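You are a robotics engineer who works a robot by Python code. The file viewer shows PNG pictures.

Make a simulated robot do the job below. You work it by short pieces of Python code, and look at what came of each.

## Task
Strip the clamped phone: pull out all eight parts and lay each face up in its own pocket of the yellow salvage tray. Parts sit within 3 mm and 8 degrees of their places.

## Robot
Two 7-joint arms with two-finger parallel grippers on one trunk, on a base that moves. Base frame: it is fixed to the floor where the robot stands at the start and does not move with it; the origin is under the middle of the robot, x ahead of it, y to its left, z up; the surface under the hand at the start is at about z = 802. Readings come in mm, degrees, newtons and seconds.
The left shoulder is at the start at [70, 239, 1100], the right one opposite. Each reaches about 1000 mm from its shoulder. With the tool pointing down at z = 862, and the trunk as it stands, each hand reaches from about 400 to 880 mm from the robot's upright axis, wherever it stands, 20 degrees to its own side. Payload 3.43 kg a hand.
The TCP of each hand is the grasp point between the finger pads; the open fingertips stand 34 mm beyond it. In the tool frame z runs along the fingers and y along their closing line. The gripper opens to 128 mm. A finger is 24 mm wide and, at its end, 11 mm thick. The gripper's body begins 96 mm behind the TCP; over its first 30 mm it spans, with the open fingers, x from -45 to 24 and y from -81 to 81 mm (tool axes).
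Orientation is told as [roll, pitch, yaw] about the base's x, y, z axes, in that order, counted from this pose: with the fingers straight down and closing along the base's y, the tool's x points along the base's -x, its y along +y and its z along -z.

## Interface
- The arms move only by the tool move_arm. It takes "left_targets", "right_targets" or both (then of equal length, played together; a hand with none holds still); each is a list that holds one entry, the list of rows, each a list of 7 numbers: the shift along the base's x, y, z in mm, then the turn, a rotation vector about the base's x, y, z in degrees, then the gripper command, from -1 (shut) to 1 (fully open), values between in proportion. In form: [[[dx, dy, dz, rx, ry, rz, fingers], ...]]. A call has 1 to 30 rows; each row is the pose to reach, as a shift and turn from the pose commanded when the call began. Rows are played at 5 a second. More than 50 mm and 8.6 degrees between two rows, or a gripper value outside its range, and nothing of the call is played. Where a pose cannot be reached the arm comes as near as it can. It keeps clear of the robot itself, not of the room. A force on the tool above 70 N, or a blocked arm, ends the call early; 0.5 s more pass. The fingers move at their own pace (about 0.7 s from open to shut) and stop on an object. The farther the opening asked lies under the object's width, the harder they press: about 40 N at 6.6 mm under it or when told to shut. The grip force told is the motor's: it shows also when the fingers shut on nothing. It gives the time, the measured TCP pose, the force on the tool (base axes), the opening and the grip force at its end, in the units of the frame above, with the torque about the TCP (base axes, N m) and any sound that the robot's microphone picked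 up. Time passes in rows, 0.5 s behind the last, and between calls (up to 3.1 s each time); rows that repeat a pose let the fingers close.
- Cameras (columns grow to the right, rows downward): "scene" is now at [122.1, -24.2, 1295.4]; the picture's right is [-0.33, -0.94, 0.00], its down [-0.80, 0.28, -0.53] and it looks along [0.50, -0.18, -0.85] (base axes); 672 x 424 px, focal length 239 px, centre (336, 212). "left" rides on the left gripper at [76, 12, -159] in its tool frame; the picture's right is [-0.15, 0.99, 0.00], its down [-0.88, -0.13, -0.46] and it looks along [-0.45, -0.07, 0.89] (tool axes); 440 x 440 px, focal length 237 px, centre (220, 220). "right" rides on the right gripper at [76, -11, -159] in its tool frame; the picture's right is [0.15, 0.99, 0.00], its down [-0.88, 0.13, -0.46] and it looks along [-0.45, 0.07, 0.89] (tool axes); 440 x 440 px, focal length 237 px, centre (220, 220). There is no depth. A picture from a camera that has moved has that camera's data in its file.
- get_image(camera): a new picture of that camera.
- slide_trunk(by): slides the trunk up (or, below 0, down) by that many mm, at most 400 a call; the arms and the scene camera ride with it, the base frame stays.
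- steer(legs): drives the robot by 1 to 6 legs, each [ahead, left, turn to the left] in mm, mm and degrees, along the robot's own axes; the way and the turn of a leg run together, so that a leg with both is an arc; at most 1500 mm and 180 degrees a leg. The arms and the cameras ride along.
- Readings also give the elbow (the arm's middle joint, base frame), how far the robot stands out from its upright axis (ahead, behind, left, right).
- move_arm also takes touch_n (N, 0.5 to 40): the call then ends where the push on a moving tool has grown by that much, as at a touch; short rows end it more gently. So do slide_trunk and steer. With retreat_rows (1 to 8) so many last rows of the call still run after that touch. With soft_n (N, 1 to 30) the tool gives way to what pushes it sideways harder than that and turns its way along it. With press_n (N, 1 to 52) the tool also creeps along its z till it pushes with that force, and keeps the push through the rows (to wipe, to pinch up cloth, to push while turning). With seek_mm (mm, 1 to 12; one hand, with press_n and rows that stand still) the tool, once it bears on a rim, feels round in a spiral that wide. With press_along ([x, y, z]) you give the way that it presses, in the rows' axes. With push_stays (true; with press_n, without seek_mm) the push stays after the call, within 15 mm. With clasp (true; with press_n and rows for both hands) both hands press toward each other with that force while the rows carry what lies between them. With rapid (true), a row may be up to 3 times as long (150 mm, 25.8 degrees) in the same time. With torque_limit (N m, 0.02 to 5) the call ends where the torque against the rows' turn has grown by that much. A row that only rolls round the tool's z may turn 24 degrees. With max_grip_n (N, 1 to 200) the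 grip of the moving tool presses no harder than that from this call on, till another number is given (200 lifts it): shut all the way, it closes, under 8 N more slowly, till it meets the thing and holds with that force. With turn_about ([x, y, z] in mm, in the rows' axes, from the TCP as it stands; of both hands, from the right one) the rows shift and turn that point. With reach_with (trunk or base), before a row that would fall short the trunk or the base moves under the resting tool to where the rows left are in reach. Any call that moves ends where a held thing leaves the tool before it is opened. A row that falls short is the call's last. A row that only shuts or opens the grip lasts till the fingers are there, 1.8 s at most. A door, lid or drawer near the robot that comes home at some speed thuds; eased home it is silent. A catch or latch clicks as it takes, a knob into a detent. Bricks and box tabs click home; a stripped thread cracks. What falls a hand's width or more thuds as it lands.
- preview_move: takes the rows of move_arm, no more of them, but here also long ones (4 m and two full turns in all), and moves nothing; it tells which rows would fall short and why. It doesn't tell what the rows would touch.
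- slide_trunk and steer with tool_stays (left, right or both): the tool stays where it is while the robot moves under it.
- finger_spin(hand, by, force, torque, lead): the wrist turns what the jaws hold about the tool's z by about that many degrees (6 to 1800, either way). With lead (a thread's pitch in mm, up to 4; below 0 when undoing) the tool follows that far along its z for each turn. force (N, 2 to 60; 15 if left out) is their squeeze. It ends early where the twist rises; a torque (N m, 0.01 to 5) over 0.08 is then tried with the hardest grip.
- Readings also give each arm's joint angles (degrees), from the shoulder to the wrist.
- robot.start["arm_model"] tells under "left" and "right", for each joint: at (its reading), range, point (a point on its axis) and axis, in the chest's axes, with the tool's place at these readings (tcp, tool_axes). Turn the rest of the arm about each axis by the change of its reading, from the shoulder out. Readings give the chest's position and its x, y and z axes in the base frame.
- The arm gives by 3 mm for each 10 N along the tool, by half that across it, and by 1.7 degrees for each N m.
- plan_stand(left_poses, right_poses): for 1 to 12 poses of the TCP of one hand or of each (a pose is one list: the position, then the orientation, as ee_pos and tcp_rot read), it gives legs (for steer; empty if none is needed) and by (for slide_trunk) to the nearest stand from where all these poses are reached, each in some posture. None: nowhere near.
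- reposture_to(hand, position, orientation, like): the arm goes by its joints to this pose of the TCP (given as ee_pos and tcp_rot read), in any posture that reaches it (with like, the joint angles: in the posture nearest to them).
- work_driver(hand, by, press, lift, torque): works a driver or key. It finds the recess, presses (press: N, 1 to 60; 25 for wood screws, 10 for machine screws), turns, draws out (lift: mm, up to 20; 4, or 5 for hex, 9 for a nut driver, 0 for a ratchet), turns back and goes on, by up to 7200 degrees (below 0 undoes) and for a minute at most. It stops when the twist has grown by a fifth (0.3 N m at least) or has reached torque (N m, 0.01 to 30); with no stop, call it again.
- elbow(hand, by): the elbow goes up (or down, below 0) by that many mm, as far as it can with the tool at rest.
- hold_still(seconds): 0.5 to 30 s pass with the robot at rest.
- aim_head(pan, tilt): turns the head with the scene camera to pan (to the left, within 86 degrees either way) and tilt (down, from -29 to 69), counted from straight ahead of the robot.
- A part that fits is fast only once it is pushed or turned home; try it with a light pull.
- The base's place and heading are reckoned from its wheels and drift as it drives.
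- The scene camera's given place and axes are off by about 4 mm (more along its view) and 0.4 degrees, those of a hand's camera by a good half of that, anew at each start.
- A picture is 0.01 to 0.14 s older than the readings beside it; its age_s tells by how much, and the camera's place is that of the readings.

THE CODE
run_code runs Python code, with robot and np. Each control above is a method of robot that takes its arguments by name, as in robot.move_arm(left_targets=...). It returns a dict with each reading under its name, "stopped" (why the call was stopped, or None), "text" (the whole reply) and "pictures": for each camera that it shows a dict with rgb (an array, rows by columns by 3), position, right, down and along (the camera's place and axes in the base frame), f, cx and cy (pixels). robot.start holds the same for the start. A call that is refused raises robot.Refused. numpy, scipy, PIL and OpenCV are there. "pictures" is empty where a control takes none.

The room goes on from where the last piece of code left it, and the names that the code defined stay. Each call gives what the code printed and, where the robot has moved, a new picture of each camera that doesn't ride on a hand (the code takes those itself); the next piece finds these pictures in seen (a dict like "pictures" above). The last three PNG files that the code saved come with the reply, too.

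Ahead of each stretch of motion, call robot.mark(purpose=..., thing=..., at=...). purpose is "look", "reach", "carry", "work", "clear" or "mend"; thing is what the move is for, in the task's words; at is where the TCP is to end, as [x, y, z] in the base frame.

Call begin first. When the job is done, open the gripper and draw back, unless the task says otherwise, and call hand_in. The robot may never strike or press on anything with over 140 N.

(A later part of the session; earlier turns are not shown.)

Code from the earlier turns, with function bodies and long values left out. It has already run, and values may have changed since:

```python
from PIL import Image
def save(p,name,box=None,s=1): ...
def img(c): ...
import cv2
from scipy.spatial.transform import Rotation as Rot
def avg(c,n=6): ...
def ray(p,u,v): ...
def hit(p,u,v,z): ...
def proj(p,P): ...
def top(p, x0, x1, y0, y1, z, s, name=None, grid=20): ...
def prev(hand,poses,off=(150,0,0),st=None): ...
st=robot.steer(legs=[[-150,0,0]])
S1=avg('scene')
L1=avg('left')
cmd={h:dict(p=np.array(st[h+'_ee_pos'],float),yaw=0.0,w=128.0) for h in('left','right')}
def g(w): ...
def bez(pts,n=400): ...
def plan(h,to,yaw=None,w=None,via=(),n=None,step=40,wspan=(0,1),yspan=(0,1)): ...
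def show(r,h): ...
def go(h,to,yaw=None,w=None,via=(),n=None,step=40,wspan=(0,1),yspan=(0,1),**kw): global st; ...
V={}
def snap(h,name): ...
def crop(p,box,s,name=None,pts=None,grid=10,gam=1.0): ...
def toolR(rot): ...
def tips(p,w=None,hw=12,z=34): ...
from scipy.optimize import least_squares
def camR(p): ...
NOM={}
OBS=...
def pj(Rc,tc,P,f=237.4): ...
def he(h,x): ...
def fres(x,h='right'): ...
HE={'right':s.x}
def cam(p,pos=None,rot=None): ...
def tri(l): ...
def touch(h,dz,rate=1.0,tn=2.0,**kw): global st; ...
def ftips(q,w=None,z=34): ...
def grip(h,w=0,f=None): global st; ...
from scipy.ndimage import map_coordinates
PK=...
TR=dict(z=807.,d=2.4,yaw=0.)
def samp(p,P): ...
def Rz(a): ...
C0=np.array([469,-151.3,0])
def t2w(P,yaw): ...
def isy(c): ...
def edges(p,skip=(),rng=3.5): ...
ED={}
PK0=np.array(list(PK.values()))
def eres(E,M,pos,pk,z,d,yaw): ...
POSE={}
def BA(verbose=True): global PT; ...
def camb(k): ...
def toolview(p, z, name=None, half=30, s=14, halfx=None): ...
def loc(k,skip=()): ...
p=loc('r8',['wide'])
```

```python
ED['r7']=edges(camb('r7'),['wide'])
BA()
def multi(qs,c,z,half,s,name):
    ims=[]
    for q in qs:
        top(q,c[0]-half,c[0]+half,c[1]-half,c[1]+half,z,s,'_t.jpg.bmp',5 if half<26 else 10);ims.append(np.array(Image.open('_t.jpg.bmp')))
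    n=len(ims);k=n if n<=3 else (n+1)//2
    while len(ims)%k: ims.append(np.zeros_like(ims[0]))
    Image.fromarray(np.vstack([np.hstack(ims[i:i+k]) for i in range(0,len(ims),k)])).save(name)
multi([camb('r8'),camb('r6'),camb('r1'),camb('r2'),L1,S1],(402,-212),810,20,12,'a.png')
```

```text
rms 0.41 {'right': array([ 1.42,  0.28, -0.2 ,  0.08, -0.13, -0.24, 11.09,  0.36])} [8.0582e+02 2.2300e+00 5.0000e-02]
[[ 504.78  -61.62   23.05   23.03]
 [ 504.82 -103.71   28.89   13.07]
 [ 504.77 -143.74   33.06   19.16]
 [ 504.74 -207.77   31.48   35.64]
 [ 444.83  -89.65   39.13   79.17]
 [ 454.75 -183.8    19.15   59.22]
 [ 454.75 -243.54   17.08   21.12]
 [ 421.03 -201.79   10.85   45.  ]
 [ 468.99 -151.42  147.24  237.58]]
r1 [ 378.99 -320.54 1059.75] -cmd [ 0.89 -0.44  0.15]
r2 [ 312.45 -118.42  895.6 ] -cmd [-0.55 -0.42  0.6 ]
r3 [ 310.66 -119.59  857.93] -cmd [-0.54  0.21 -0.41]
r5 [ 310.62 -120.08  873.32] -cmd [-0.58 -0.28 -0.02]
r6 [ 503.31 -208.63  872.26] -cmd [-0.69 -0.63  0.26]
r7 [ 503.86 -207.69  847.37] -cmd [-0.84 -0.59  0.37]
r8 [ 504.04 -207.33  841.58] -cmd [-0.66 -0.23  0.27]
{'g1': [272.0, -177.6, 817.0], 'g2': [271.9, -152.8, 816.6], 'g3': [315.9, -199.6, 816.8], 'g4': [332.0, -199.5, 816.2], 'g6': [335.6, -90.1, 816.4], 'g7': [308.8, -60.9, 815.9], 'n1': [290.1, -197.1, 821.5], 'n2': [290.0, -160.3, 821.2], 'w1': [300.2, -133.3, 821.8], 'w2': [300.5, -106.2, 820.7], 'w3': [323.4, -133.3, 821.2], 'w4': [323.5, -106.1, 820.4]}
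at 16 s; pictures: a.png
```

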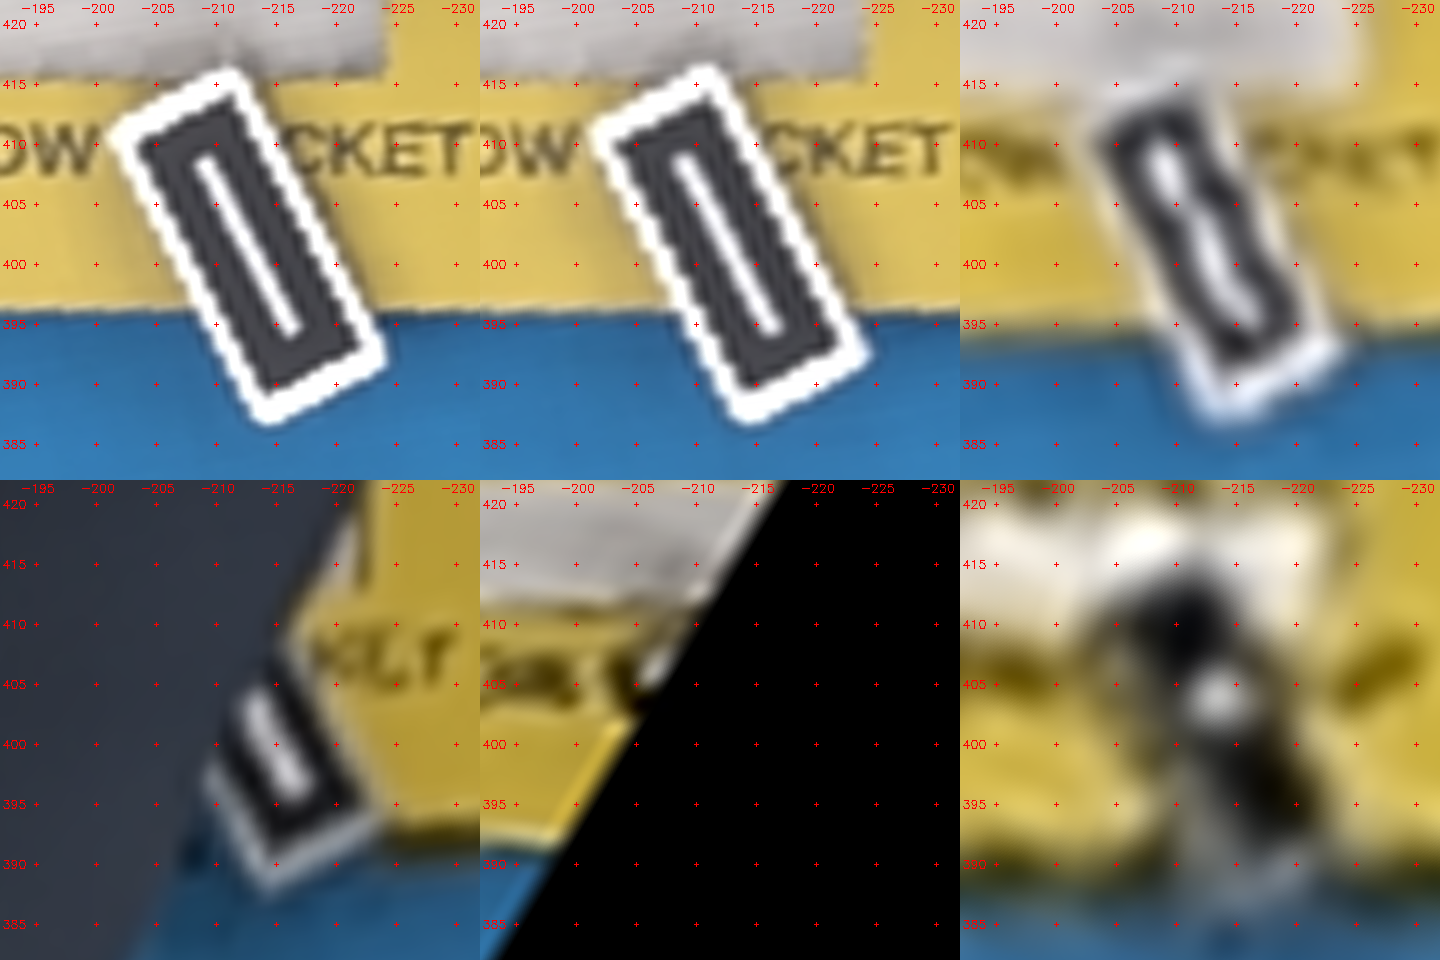

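```python
def hop(h,to,yaw,w=None,up=45,up2=None,**kw):
    c=cmd[h]['p'];to=np.array(to,float);zt=c[2]+up;z2=zt if up2 is None else to[2]+up2
    kw.setdefault('yspan',(0.04,0.93));kw.setdefault('wspan',(0.2,0.7));kw.setdefault('step',32)
    return go(h,to,yaw,w,via=[[c[0],c[1],zt],[c[0],c[1],zt],[to[0],to[1],z2],[to[0],to[1],z2]],**kw)
robot.mark(purpose='clear',thing='wide bracket',at=[504,-207,842])
grip('right',16)
robot.mark(purpose='reach',thing='motor',at=[402,-212,843])
hop('right',[402.2,-212.3,843.2],27,24,up=35)
snap('right','r9');p=loc('r9',['wide','narrow'])
top(p,372,432,-242,-182,811.5,14,'a.png',5);save(p,'b.png',None,2);toolview(p,31.8,'c.png')
```

```text
t 16.7 stop None | ee_pos=[503.2, -207.4, 843.1] tcp_rot=[-0.2, 0.3, 0.0] ft_force=[-2.5, -1.2, 4.2] wrist_torque=[-0.01, 0.04, -0.02] gripper_width=15.3 gripper_force=0.0 cmd [ 504.7 -207.1  841.3] 0
    ["right joints allow a turn about the tool's z of: [290.0, -40.0]"]
t 18.6 stop None | ee_pos=[400.9, -213.4, 844.7] tcp_rot=[-0.1, 0.1, 27.1] ft_force=[-0.2, 0.3, 0.3] wrist_torque=[0.03, -0.02, 0.01] gripper_width=24.5 gripper_force=0.0 cmd [ 402.2 -212.3  843.2] 27
    ["right joints allow a turn about the tool's z of: [310.0, -30.0]"]
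r9 87 rms 0.65 T [ 401.91 -214.92  843.68] -cmd [-0.29 -2.62  0.48] rot [ 1.000e-02 -3.000e-02  2.706e+01]
at 19 s; pictures: scene, a.png, b.png, c.png
```

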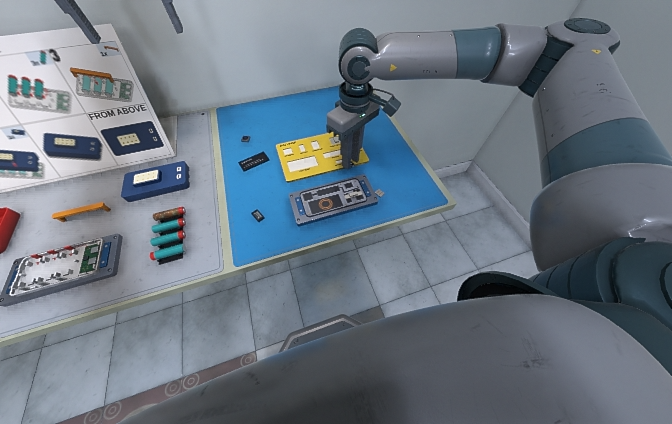

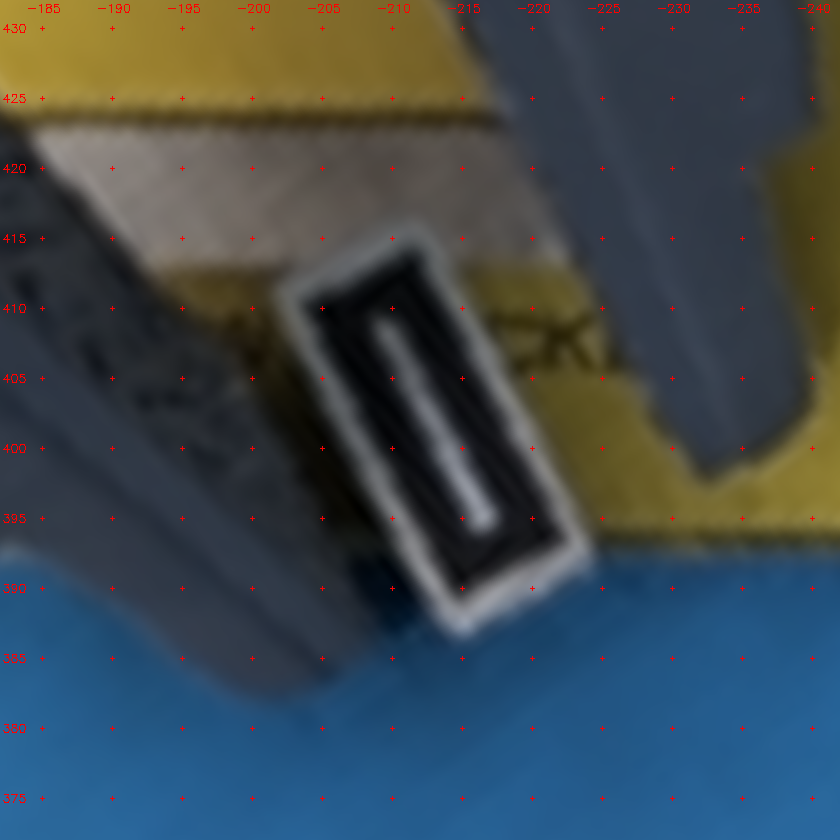

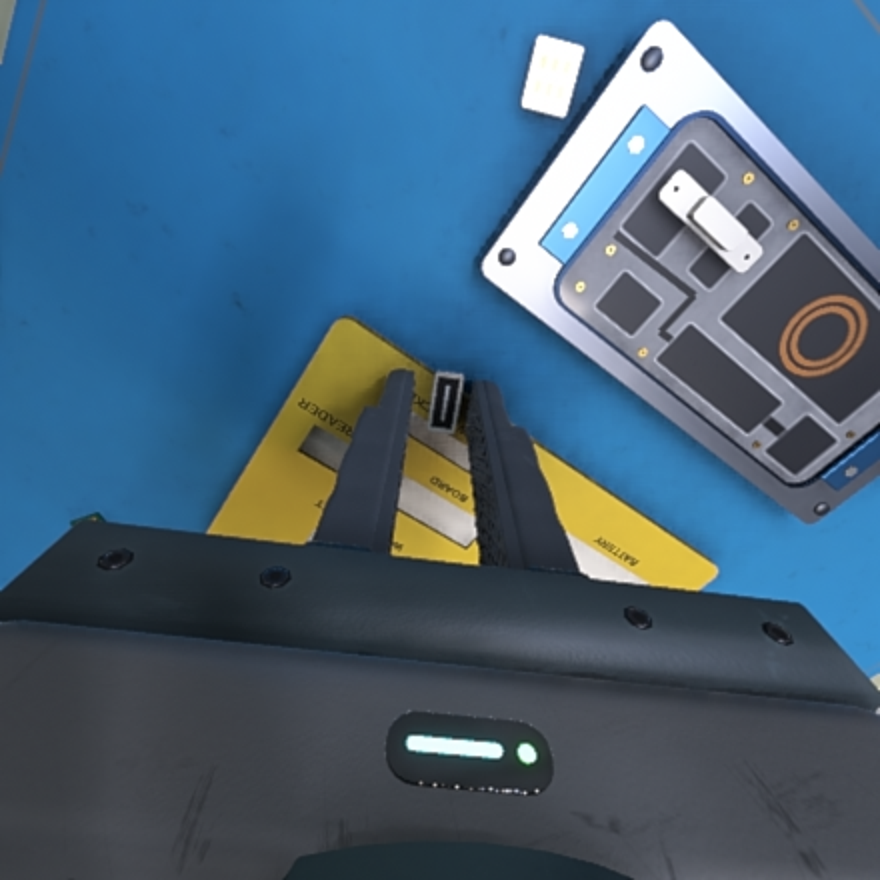

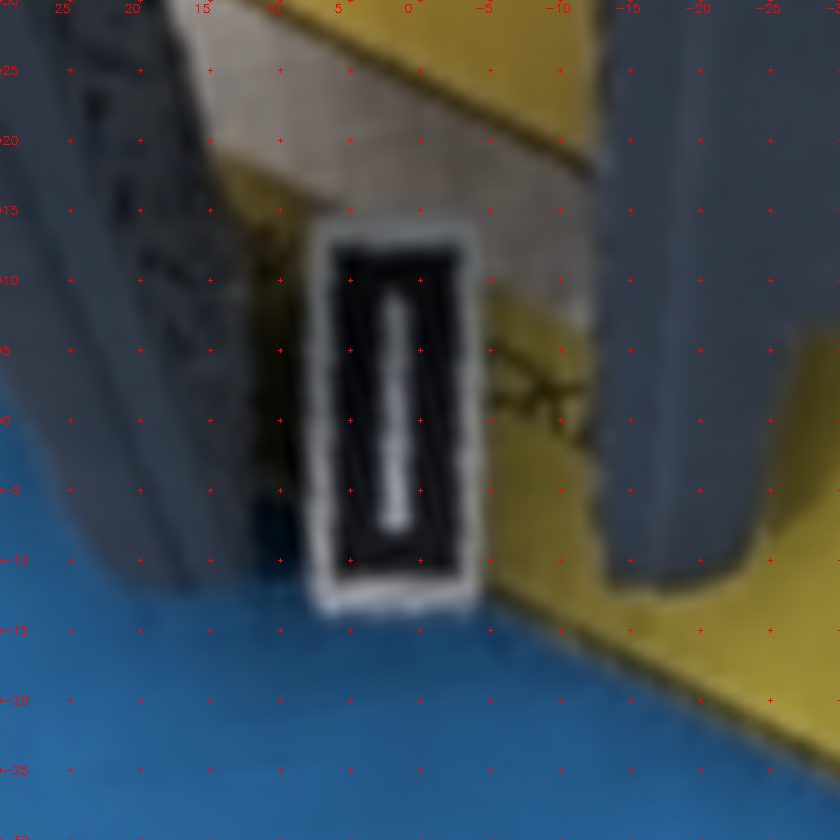

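```python
snap('right','r9b');p=loc('r9b',['wide','narrow'])
crop(p,(270,70,440,240),6,'a.png',proj(p,[PT[n] for n in PT if n[0]!='w']))
print([np.round(img('right')['position']-toolR(st['right_tcp_rot'])@NOM['right'][1],1) for i in range(3)])
L2=avg('left')
a=top(L1,380,550,-280,-25,806,4);b=top(L2,380,550,-280,-25,806,4)
print(L1['position'],L2['position'])
Image.fromarray(np.hstack([crop(L1,(0,0,130,170),5),crop(L2,(0,0,130,170),5)])).save('b.png')
```

```text
r9b 86 rms 0.59 T [ 401.91 -214.93  843.68] -cmd [-0.29 -2.63  0.48] rot [ 1.000e-02 -2.000e-02  2.707e+01]
[array([ 400.6, -213.7,  843.8]), array([ 400.6, -213.7,  843.8]), array([ 400.6, -213.7,  843.8])]
[ 493.2  162.7 1287.2] [ 493.2  163.1 1287.2]
at 19 s; pictures: a.png, b.png
```

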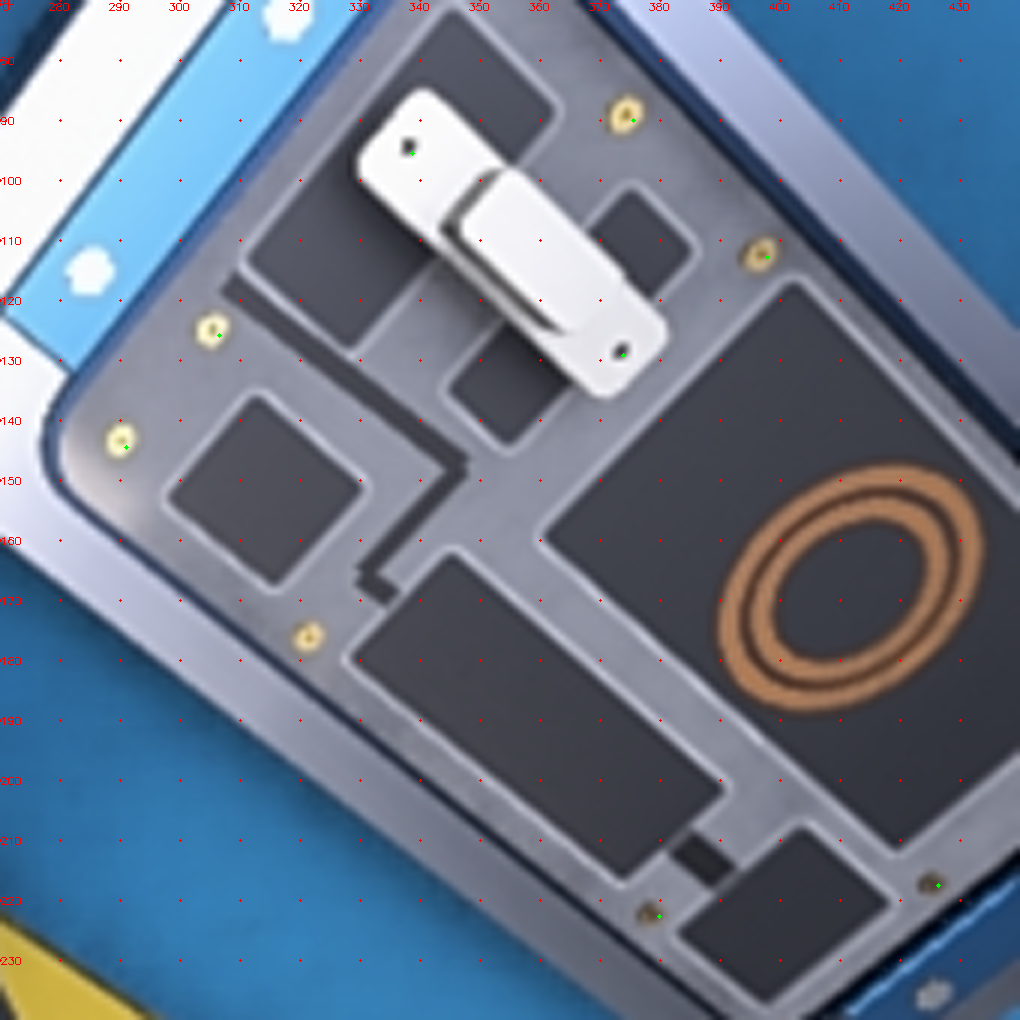

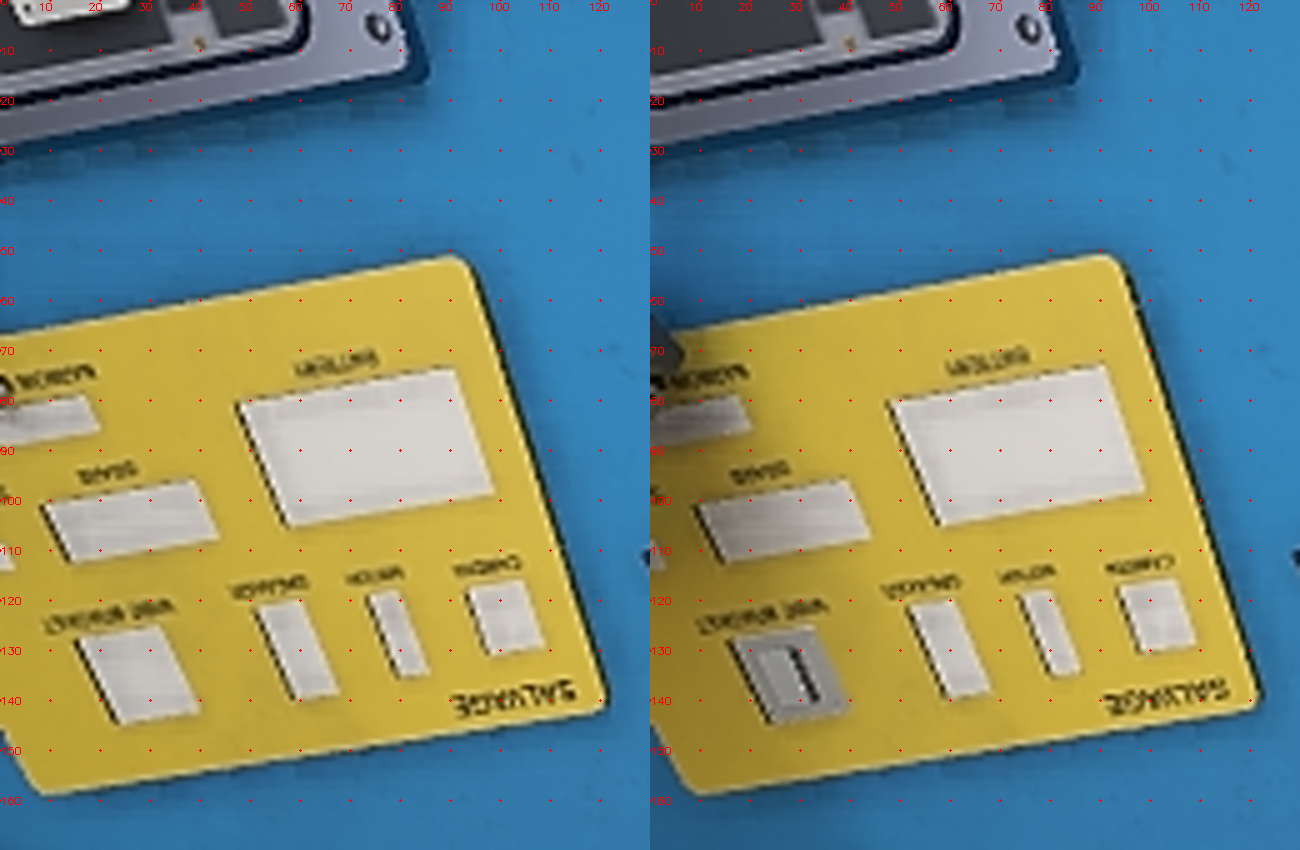

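```python
OBS['r9']=dict(g1=(270+625/6,70+115/6),g2=(270+760/6,70+254/6),g3=(270+213/6,70+330/6),g4=(270+121/6,70+440/6),g6=(270+650/6,70+914/6),g7=(270+932/6,70+883/6),n1=(270+409/6,70+146/6),n2=(270+622/6,70+351/6))
for k in PK: PK[k][1]+=1.0
PK0[:,1]+=1.0
OLD={'r1','r2','r3','r5','r6','r7','r8','l1'};SH=np.array([0,1.0,0])
def BA(verbose=True):
    global PT,SH
    ks=sorted(set(ED)|set(OBS));base={k:cam(V[k]) for k in ks};hs=list(HE)
    names=[n for n in sorted({n for k in OBS for n in OBS[k]}) if sum(n in OBS[k] for k in OBS)>1]
    P0=[tri([(base[k],OBS[k][n]) for k in OBS if n in OBS[k]])[0] for n in names]
    x0=np.r_[np.ravel([HE[h] for h in hs]),np.ravel(list(PK.values())),TR['z'],TR['d'],TR['yaw'],SH,np.zeros(6*len(ks)),np.ravel(P0)]
    o=8*len(hs)
    def un(x): return {h:x[8*i:8*i+8] for i,h in enumerate(hs)},x[o:o+36].reshape(9,4),x[o+36:o+42],x[o+42:o+42+6*len(ks)].reshape(-1,6),x[o+42+6*len(ks):].reshape(-1,3)
    def f(x):
        H,pk,tr,ps,P=un(x);r=[fres(H[h],h) for h in hs]+[(pk-PK0).ravel()/1.5,[(tr[1]-2.4)/.3],(tr[3:]-[0,1,0])/[.5,.5,.3],(ps[:,:3]/.5).ravel(),(ps[:,3:]/.08).ravel()]
        for k,q in zip(ks,ps):
            h=V[k]['h'];Rc,tc=he(h,H[h]);Rm=Rot.from_rotvec(np.radians(q[3:])).as_matrix()@base[k]['Rm'];pos=base[k]['T']+q[:3]+Rm@tc;M=Rm@Rc
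            if k in ED and len(ED[k]):
                e=k in OLD
                r.append(eres(ED[k],M,pos,pk-e*np.r_[tr[3:5],0,0],tr[0],tr[1],tr[2]-e*tr[5])/.4)
            for n,uv in OBS.get(k,{}).items():
                if n in names: r.append((pj(M,pos,P[names.index(n)])-uv)/.3)
        return np.concatenate(r)
    s=least_squares(f,x0,loss='soft_l1',f_scale=1.5,max_nfev=15);H,pk,tr,ps,P=un(s.x)
    HE.update(H);TR.update(z=tr[0],d=tr[1],yaw=tr[2]);SH=tr[3:]
    for k,v in zip(PK,pk):PK[k]=list(v)
    for k,q in zip(ks,ps):POSE[k]=(base[k]['T']+q[:3],Rot.from_rotvec(np.radians(q[3:])).as_matrix()@base[k]['Rm'])
    PT=dict(zip(names,P))
    print('rms',np.sqrt(np.mean(s.fun**2)).round(2),{h:HE[h].round(2) for h in HE},tr.round(2))
    if verbose:
        print(pk.round(2))
        for k in ks:print(k,POSE[k][0].round(2),'-cmd',(POSE[k][0]-V[k]['cmd']).round(2))
        print({n:v.round(1).tolist() for n,v in PT.items()})
np.set_printoptions(suppress=True)
ED.pop('r9b');BA()
def close(h,d=(0,0,0),f=15,dyaw=0):
    global st
    c=cmd[h];d=[float(x) for x in d]
    rows=[d+[0,0,dyaw,g(c['w'])],d+[0,0,dyaw,-1]] if (np.linalg.norm(d)>0 or dyaw) else [[0,0,0,0,0,0,-1]]
    st=robot.move_arm(**{h+'_targets':[rows]},max_grip_n=f);c['p']=c['p']+d;c['w']=0;c['yaw']+=dyaw;show(st,h)
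close('right',(-0.5,1.7,0),15)
p=snap('right','r10');toolview(p,32,'a.png')
```

```text
rms 0.42 {'right': array([ 1.54,  0.2 , -0.39,  0.07, -0.13, -0.21, 11.1 ,  0.41])} [806.14   2.25   0.19  -0.1    1.36   0.18]
[[ 504.52  -60.3    23.06   23.05]
 [ 504.57 -102.4    28.9    13.09]
 [ 504.52 -142.43   33.07   19.17]
 [ 504.5  -206.44   31.49   35.64]
 [ 444.57  -88.34   39.16   79.19]
 [ 454.52 -182.48   19.13   59.22]
 [ 454.53 -242.21   17.08   21.11]
 [ 420.81 -200.48   10.85   44.99]
 [ 468.75 -150.09  147.19  237.55]]
r1 [ 378.86 -320.5  1059.72] -cmd [ 0.76 -0.4   0.12]
r2 [ 312.43 -118.36  895.65] -cmd [-0.57 -0.36  0.65]
r3 [ 310.66 -119.55  857.95] -cmd [-0.54  0.25 -0.39]
r5 [ 310.63 -120.02  873.37] -cmd [-0.57 -0.22  0.03]
r6 [ 503.23 -208.63  872.29] -cmd [-0.77 -0.63  0.29]
r7 [ 503.79 -207.69  847.41] -cmd [-0.91 -0.59  0.41]
r8 [ 503.97 -207.32  841.62] -cmd [-0.73 -0.22  0.32]
r9 [ 401.89 -213.63  843.76] -cmd [-0.31 -1.33  0.56]
{'g1': [272.0, -177.6, 816.9], 'g2': [271.9, -152.8, 816.7], 'g3': [315.7, -199.5, 817.1], 'g4': [331.8, -199.5, 816.6], 'g6': [335.7, -89.9, 816.3], 'g7': [308.7, -60.9, 816.2], 'n1': [289.9, -197.0, 822.1], 'n2': [289.8, -160.2, 822.0], 'w1': [300.1, -133.3, 822.1], 'w2': [300.4, -106.2, 821.0], 'w3': [323.2, -133.3, 821.5], 'w4': [323.4, -106.1, 820.7]}
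t 19.9 stop None | ee_pos=[401.6, -211.3, 843.4] tcp_rot=[0.1, 0.2, 27.2] ft_force=[-0.4, 0.4, -0.1] wrist_torque=[0.02, -0.01, -0.02] gripper_width=11.1 gripper_force=18.8 cmd [ 401.7 -210.6  843.2] 27
    ["right joints allow a turn about the tool's z of: [310.0, -30.0]"]
at 20 s; pictures: scene, a.png
```

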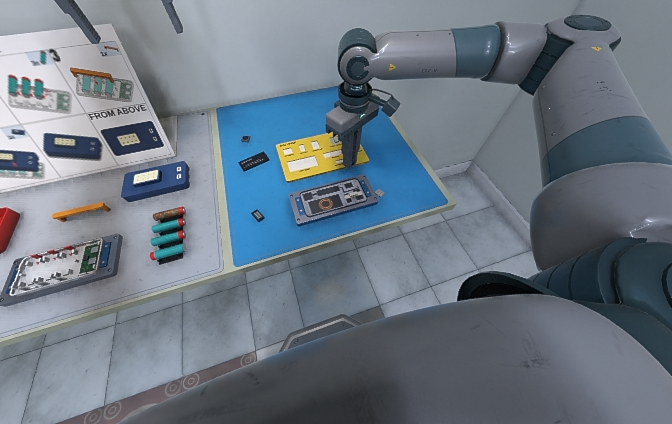

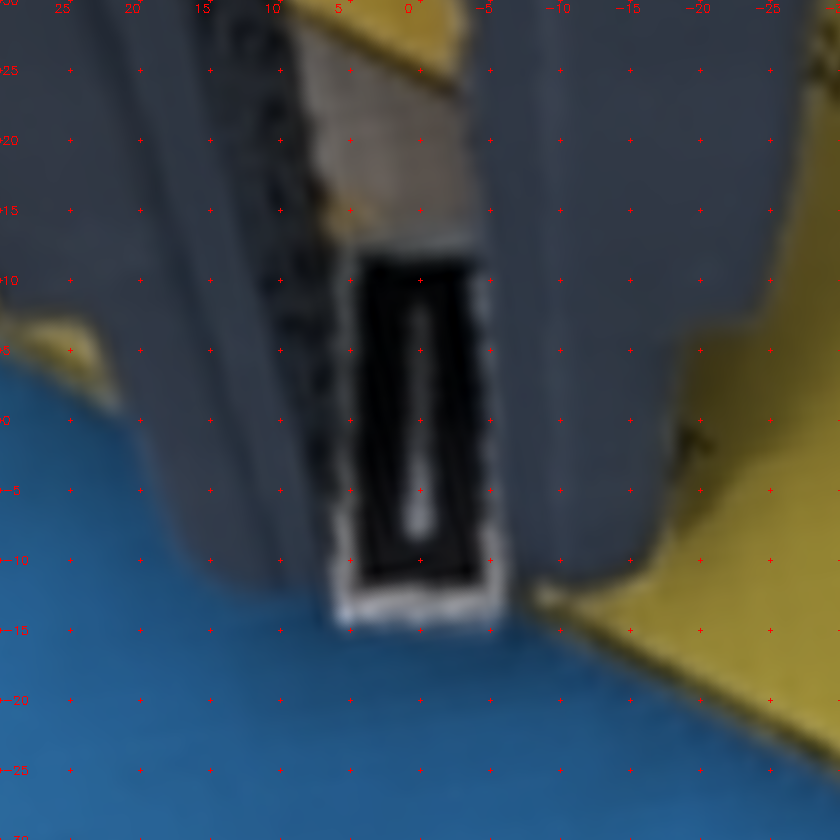

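```python
def pc(k): return t2w([PK[k][0],PK[k][1],TR['z']],TR['yaw'])
def pcheck(q,k,z,name,half=30):
    c=pc(k);s=int(840/(2*half));top(q,c[0]-half,c[0]+half,c[1]-half,c[1]+half,z,s,name,5)
    im=np.array(Image.open(name));cx,cy,lx,ly=PK[k]
    P=t2w([[cx+a*lx/2,cy+b*ly/2,0] for a,b in((1,1),(1,-1),(-1,-1),(-1,1))],TR['yaw'])
    cv2.polylines(im,[np.round(np.c_[(c[1]+half-P[:,1])*s,(c[0]+half-P[:,0])*s]).astype(np.int32)],True,(0,255,0),1);Image.fromarray(im).save(name)
    print('pocket',c.round(2),'pocket-T',(c-q['T']).round(2))
c=pc('motor')
robot.mark(purpose='carry',thing='motor',at=[float(c[0]),float(c[1]),841])
hop('right',[c[0]+.7,c[1]+.5,847],0.1,up=30)
snap('right','r11');p=loc('r11',['wide','motor']);pcheck(p,'motor',p['T'][2]-32,'a.png');top(p,380,550,-280,-25,806,4.6,'b.png',10)
```

```text
t 22.4 stop None | ee_pos=[503.8, -99.8, 845.9] tcp_rot=[0.1, 0.1, 0.2] ft_force=[0.4, 0.3, 0.5] wrist_torque=[0.01, 0.04, 0.03] gripper_width=11.0 gripper_force=18.5 cmd [ 505.1 -101.8  847. ] 0.1
    ["right joints allow a turn about the tool's z of: [290.0, -50.0]"]
r11 316 rms 0.47 T [ 503.88 -100.32  847.87] -cmd [-1.23  1.46  0.87] rot [ 0.44 -0.    0.3 ]
pocket [ 504.41 -102.28  806.14] pocket-T [  0.53  -1.96 -41.73]
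at 22 s; pictures: scene, a.png, b.png
```

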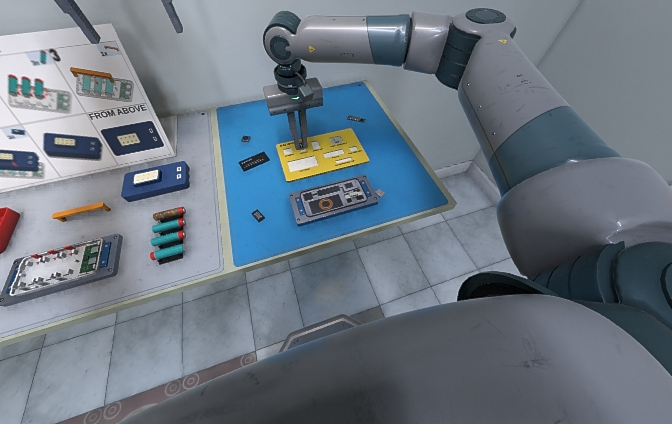

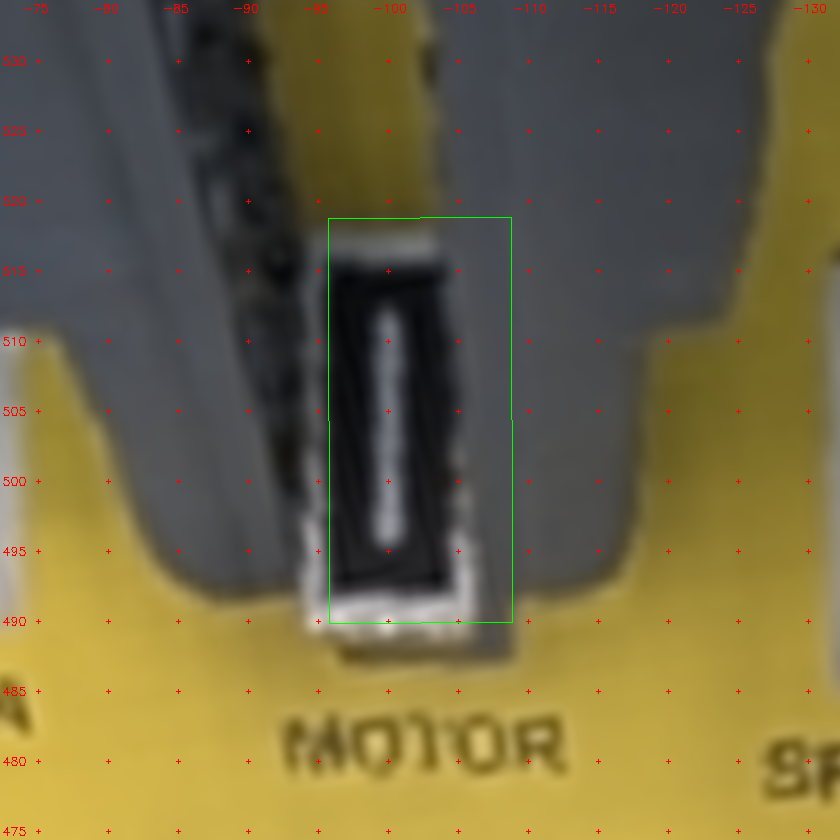

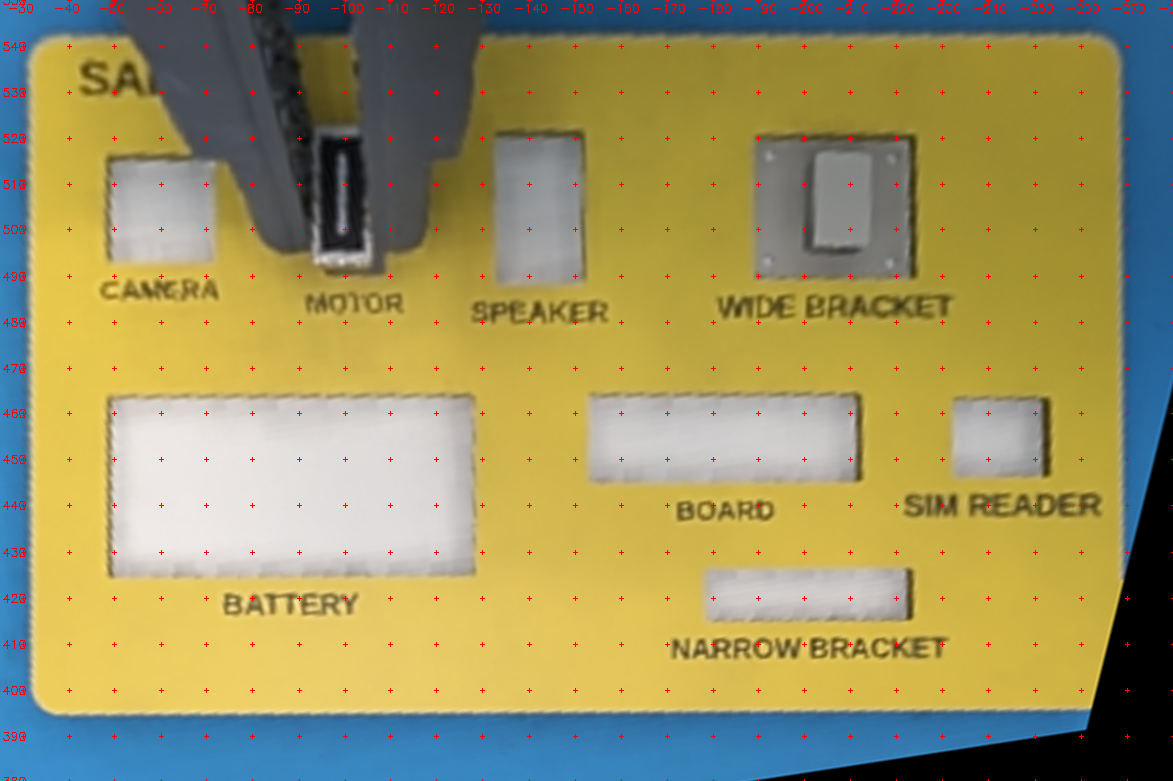

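```python
def perr(q,k,off,zb):
    # off: part centre in the toolview frame, zb: its depth beyond the TCP
    P=q['T']+q['Rm']@[-off[0],off[1],zb];e=pc(k)-P;print('err',e.round(2));return e
go('right',cmd['right']['p']+[.5,-1.8,-2],0.0)
snap('right','r12');p=loc('r12',['wide','motor']);e=perr(p,'motor',(-.05,.05),37.6)
if np.abs(e[:2]).max()<.4:
    touch('right',8)
    snap('right','r13');p=loc('r13',['wide','motor']);e=perr(p,'motor',(-.05,.05),37.6)
pcheck(p,'motor',p['T'][2]-32,'a.png')
```

```text
t 23.2 stop None | ee_pos=[505.2, -102.8, 845.3] tcp_rot=[0.1, 0.1, 0.2] ft_force=[0.2, -0.3, -0.1] wrist_torque=[0.03, -0.03, -0.01] gripper_width=11.0 gripper_force=19.2 cmd [ 505.6 -103.6  845. ] 0.0
    ["right joints allow a turn about the tool's z of: [290.0, -50.0]"]
r12 312 rms 0.51 T [ 504.19 -102.77  845.32] -cmd [-1.42  0.81  0.32] rot [0.47 0.02 0.3 ]
err [ 0.28  0.14 -1.58]
t 24.6 stop stopped in row 5 (right hand): the force on the tool changed by as much as was asked; the commanded pose now lies on the row's line, as far along as the tool got | ee_pos=[505.0, -103.3, 843.4] tcp_rot=[0.1, 0.1, 0.2] ft_force=[-0.2, -1.0, 0.4] wrist_torque=[0.01, 0.01, -0.01] gripper_width=11.0 gripper_force=18.6 cmd [ 505.6 -103.6  843.6] 0.0
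    ["right joints allow a turn about the tool's z of: [290.0, -50.0]", "stopped in row 5 (right hand): the force on the tool changed by as much as was asked; the commanded pose now lies on the row's line, as far along as the tool got"]
r13 308 rms 0.52 T [ 504.2  -102.77  843.69] -cmd [-1.41  0.81  0.05] rot [ 0.42 -0.01  0.29]
err [0.25 0.16 0.04]
pocket [ 504.41 -102.28  806.14] pocket-T [  0.21   0.49 -37.56]
at 25 s; pictures: scene, a.png
```

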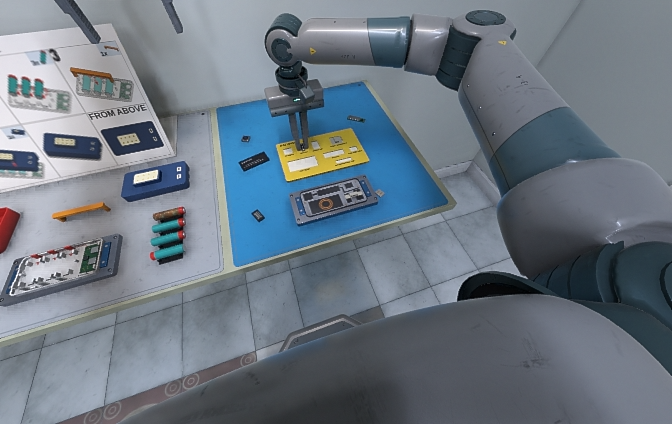

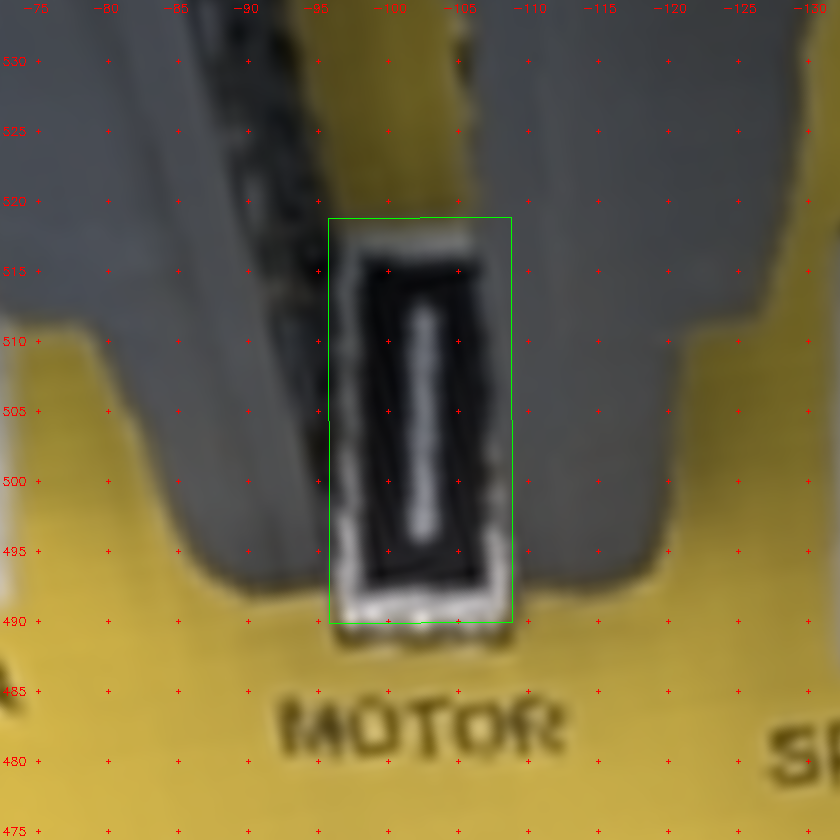

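```python
import matplotlib; matplotlib.use('Agg'); import matplotlib.pyplot as plt
def prof(q,c,ang,z,r=20,wid=(-3,3)):
    s=np.arange(-r,r,.1);d=Rz(ang)@[1,0,0];n=Rz(ang)@[0,1,0]
    return s,np.mean([samp(q,np.array([c[0],c[1],z])+s[:,None]*d+t*n) for t in np.linspace(*wid,13)],0)
fig,ax=plt.subplots(2,1,figsize=(13,10))
for k,c in(('r6',(401.6,-212.6)),('r8',(401.6,-212.6)),('r9',(401.7,-211.45))):
    s,v=prof(camb(k),c,27,811.5,wid=(-.4,.4));ax[0].plot(s,v[:,1],label=k)
for k in('r10','r11','r12','r13'):
    s,v=prof(toolview(V[k],32),(0,0),0,-32,wid=(1.8,3.2));l,=ax[1].plot(s,v[:,0],label=k);ax[1].plot(s,v[:,2],'--',c=l.get_color())
for a in ax:a.legend();a.set_xticks(range(-20,21));a.grid()
plt.tight_layout();plt.savefig('a.png');plt.close()
```

```text
Traceback (most recent call last):
  File "code22", line 1, in <module>
    import matplotlib; matplotlib.use('Agg'); import matplotlib.pyplot as plt
    ^^^^^^^^^^^^^^^^^
ModuleNotFoundError: No module named 'matplotlib'
at 25 s; pictures: none, as the robot has not moved
```

```python
def prof(q,c,ang,z,r=20,wid=(-3,3)):
    s=np.arange(-r,r,.1);d=Rz(ang)@[1,0,0];n=Rz(ang)@[0,1,0]
    return s,np.mean([samp(q,np.array([c[0],c[1],z])+s[:,None]*d+t*n) for t in np.linspace(*wid,13)],0)
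def plot(cur,r=20,W=1280,H=400):
    im=np.full((H,W,3),255,np.uint8);cols=[(255,0,0),(0,150,0),(0,0,255),(0,0,0),(200,120,0),(150,0,200)]
    for x in range(-r,r+1):
        u=int((x+r)/2/r*W);cv2.line(im,(u,0),(u,H),(215,215,215),1);cv2.putText(im,str(x),(u-10,H-4),0,.35,(0,0,0))
    for i,(n,s,v) in enumerate(cur):
        cv2.polylines(im,[np.c_[(s+r)/2/r*W,H-20-v/255*(H-30)].astype(np.int32)],False,cols[i%6],1,cv2.LINE_AA);cv2.putText(im,n,(W//2,15+15*i),0,.5,cols[i%6])
    return im
A=[];B=[];Cc=[]
for k,c in(('r6',(401.6,-212.6)),('r8',(401.6,-212.6)),('r9',(401.7,-211.45))):
    s,v=prof(camb(k),c,27,811.5,wid=(-.6,.6));A.append((k,s,v[:,1]))
for k in('r10','r11','r12','r13'):
    s,v=prof(toolview(V[k],32),(0,0),0,-32,wid=(-2.5,3.2));B.append((k,s,v[:,0]));Cc.append((k,s,v[:,2]))
Image.fromarray(np.vstack([plot(A),plot(B),plot(Cc)])).save('a.png')
Image.fromarray(np.hstack([crop(V[k],(200,170,245,220),10,gam=.7) for k in('r11','r12','r13')])).save('b.png')
L2=avg('left');S2=avg('scene')
Image.fromarray(np.hstack([crop(L2,(55,100,115,150),12,gam=.7),crop(S2,(280,125,330,175),12,gam=.7)])).save('c.png')
```

```text
at 25 s; pictures: a.png, b.png, c.png
```

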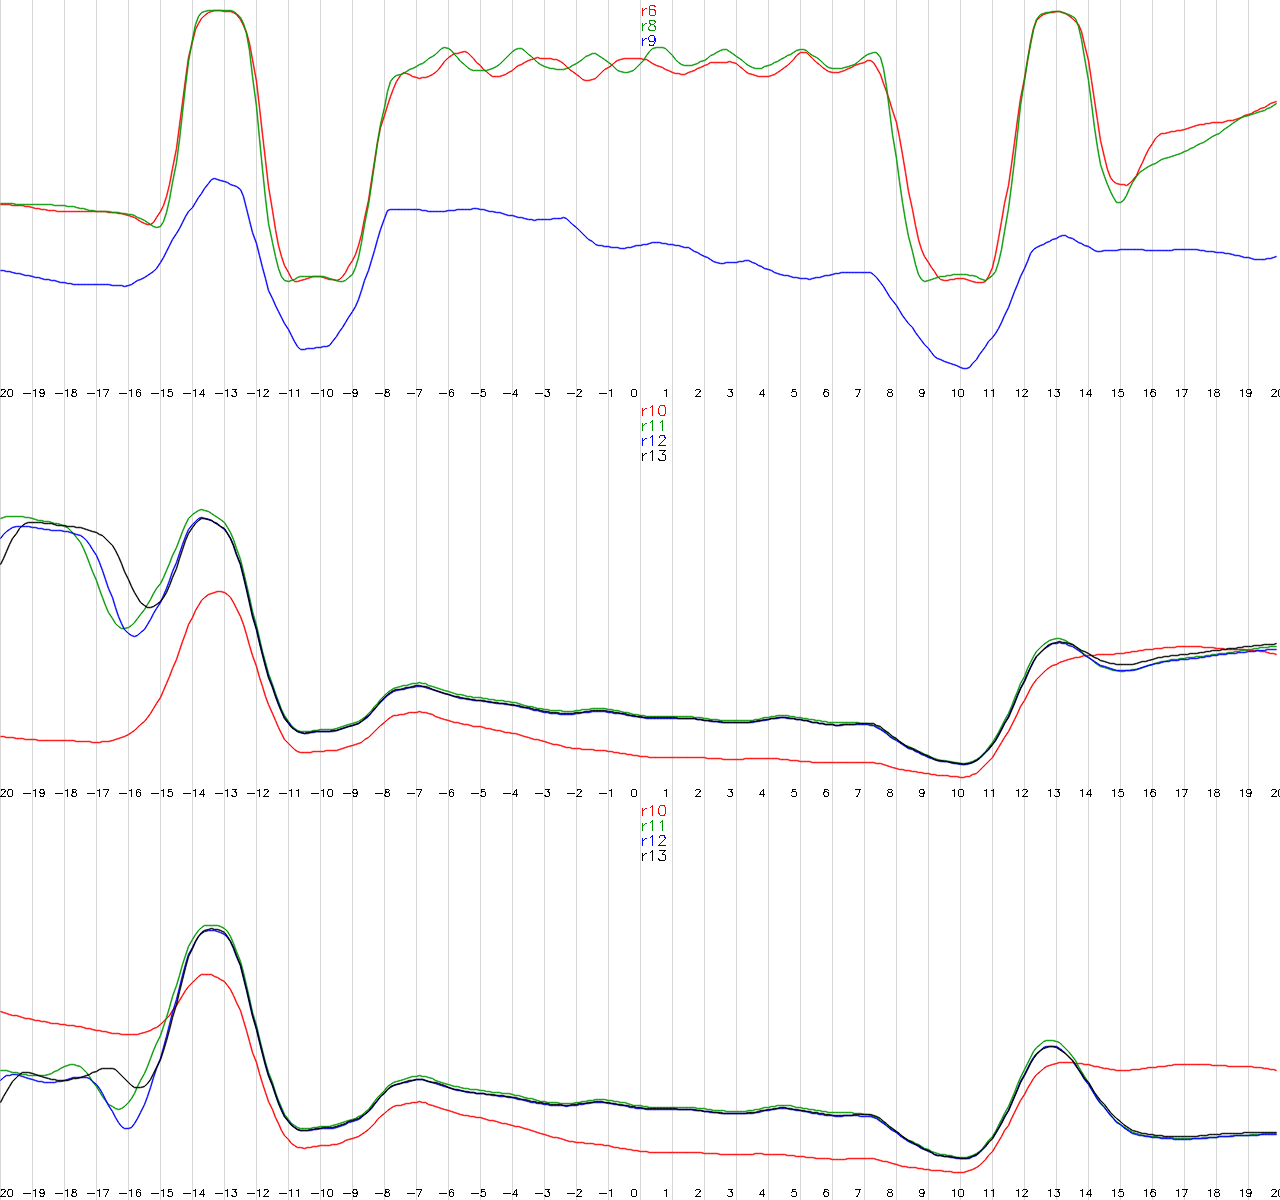

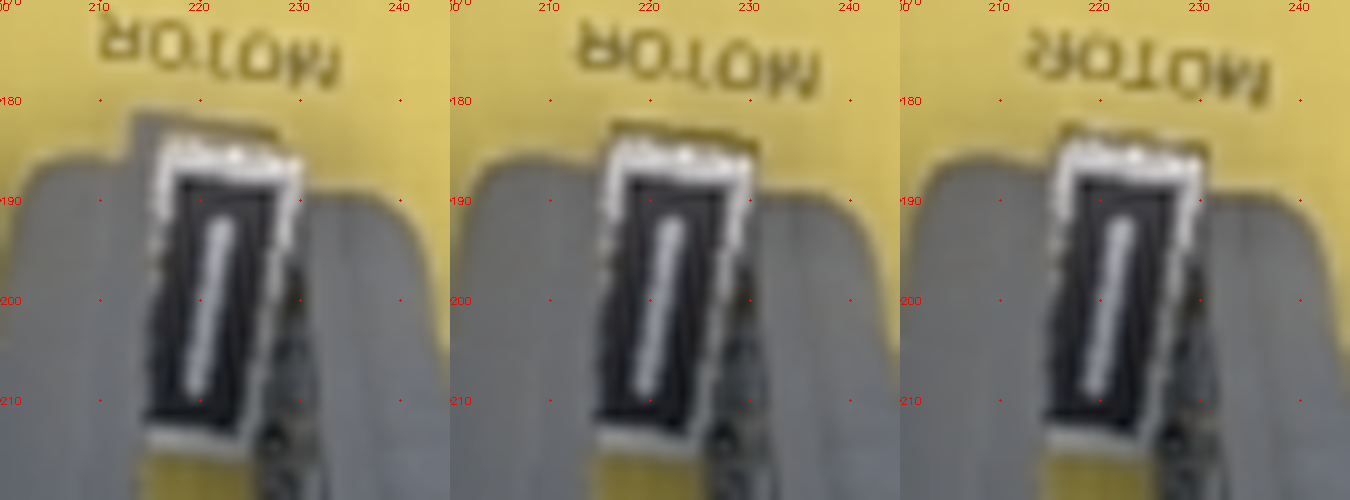

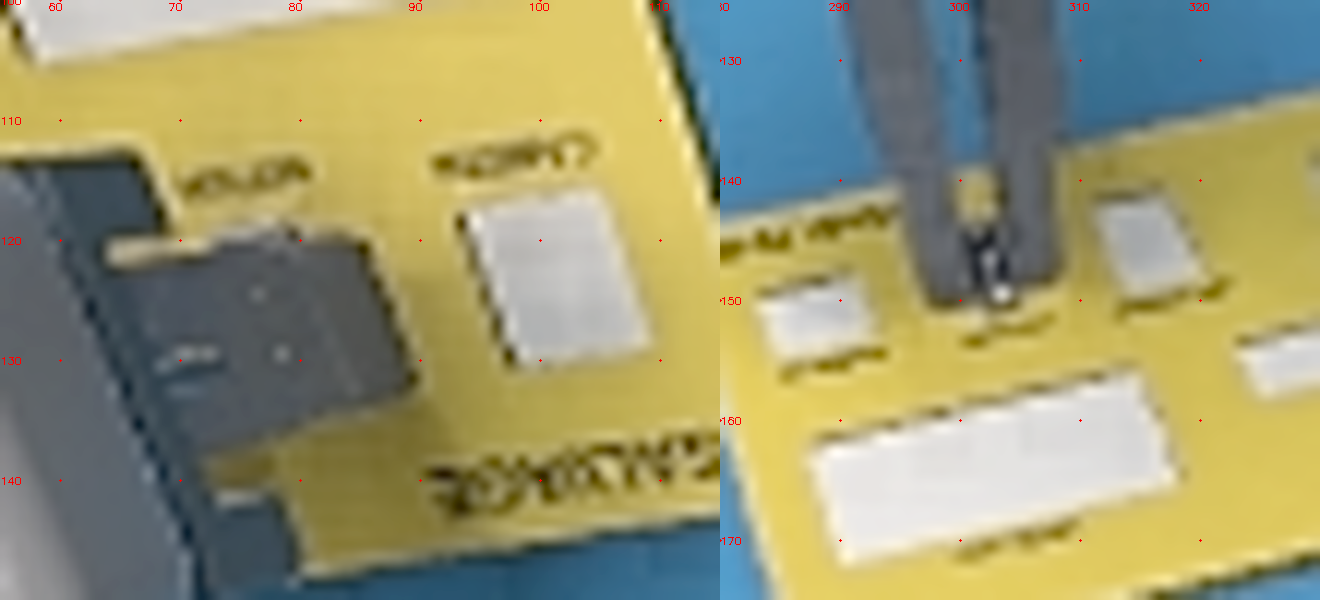

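```python
for i in range(2):
    r=robot.get_image(camera='right');print(r.keys(),r['text'])
BA()
for k in('r11','r12','r13'):
    q=camb(k);perr(q,'motor',(0,.05),37.6);print(Rot.from_matrix(q['Rm']@np.diag([-1,1,-1])).as_euler('xyz',degrees=True).round(2))
A=[];B=[]
for k in('r10','r11','r12','r13'):
    s,v=prof(toolview(V[k],32),(-13.3,0),90,-32,r=10,wid=(-.4,.4));A.append((k,s,v[:,0]))
    s,v=prof(toolview(V[k],32),(-15.6,0),90,-32,r=10,wid=(-.3,.3));B.append((k,s,v[:,0]))
Image.fromarray(np.vstack([plot(A,10),plot(B,10)])).save('a.png')
```

```text
dict_keys(['stopped', 'text', 'taken', 'pictures']) taken
dict_keys(['stopped', 'text', 'taken', 'pictures']) taken
rms 0.42 {'right': array([ 1.56,  0.23, -0.75,  0.1 , -0.14, -0.13, 11.14,  0.5 ])} [806.38   2.57   0.13   0.02   1.19   0.18]
[[ 504.72  -60.58   23.18   23.29]
 [ 504.75 -102.65   29.02   13.25]
 [ 504.72 -142.61   33.15   19.28]
 [ 504.66 -206.76   31.59   35.71]
 [ 444.75  -88.55   39.06   79.32]
 [ 454.67 -182.68   19.19   59.36]
 [ 454.68 -242.63   17.09   21.17]
 [ 420.86 -200.72   10.97   45.15]
 [ 468.82 -150.53  147.16  237.45]]
r1 [ 378.91 -320.59 1059.62] -cmd [ 0.81 -0.49  0.02]
r11 [ 504.22 -100.48  847.54] -cmd [-0.89  1.3   0.54]
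r12 [ 504.53 -102.94  845.01] -cmd [-1.08  0.64  0.01]
r13 [ 504.53 -102.96  843.4 ] -cmd [-1.08  0.62 -0.24]
r2 [ 312.55 -118.32  895.8 ] -cmd [-0.45 -0.32  0.8 ]
r3 [ 310.77 -119.5   858.04] -cmd [-0.43  0.3  -0.3 ]
r5 [ 310.75 -120.03  873.31] -cmd [-0.45 -0.23 -0.03]
r6 [ 503.3  -208.72  872.3 ] -cmd [-0.7  -0.72  0.3 ]
r7 [ 503.85 -207.8   847.42] -cmd [-0.85 -0.7   0.42]
r8 [ 504.02 -207.45  841.63] -cmd [-0.68 -0.35  0.32]
r9 [ 402.   -213.86  843.74] -cmd [-0.2  -1.56  0.54]
{'g1': [271.9, -177.6, 817.1], 'g2': [271.9, -152.7, 816.8], 'g3': [315.7, -199.6, 817.2], 'g4': [331.8, -199.5, 816.7], 'g6': [335.9, -89.8, 816.3], 'g7': [308.9, -60.7, 816.3], 'n1': [289.8, -197.0, 822.2], 'n2': [289.8, -160.1, 822.2], 'w1': [300.2, -133.2, 822.3], 'w2': [300.5, -106.1, 821.2], 'w3': [323.3, -133.2, 821.7], 'w4': [323.5, -106.0, 820.9]}
err [ 0.41 -2.33 -3.56]
[ 0.28 -0.01  0.29]
err [ 0.12  0.12 -1.03]
[0.31 0.01 0.29]
err [0.09 0.16 0.58]
[ 0.27 -0.02  0.28]
at 25 s; pictures: a.png
```

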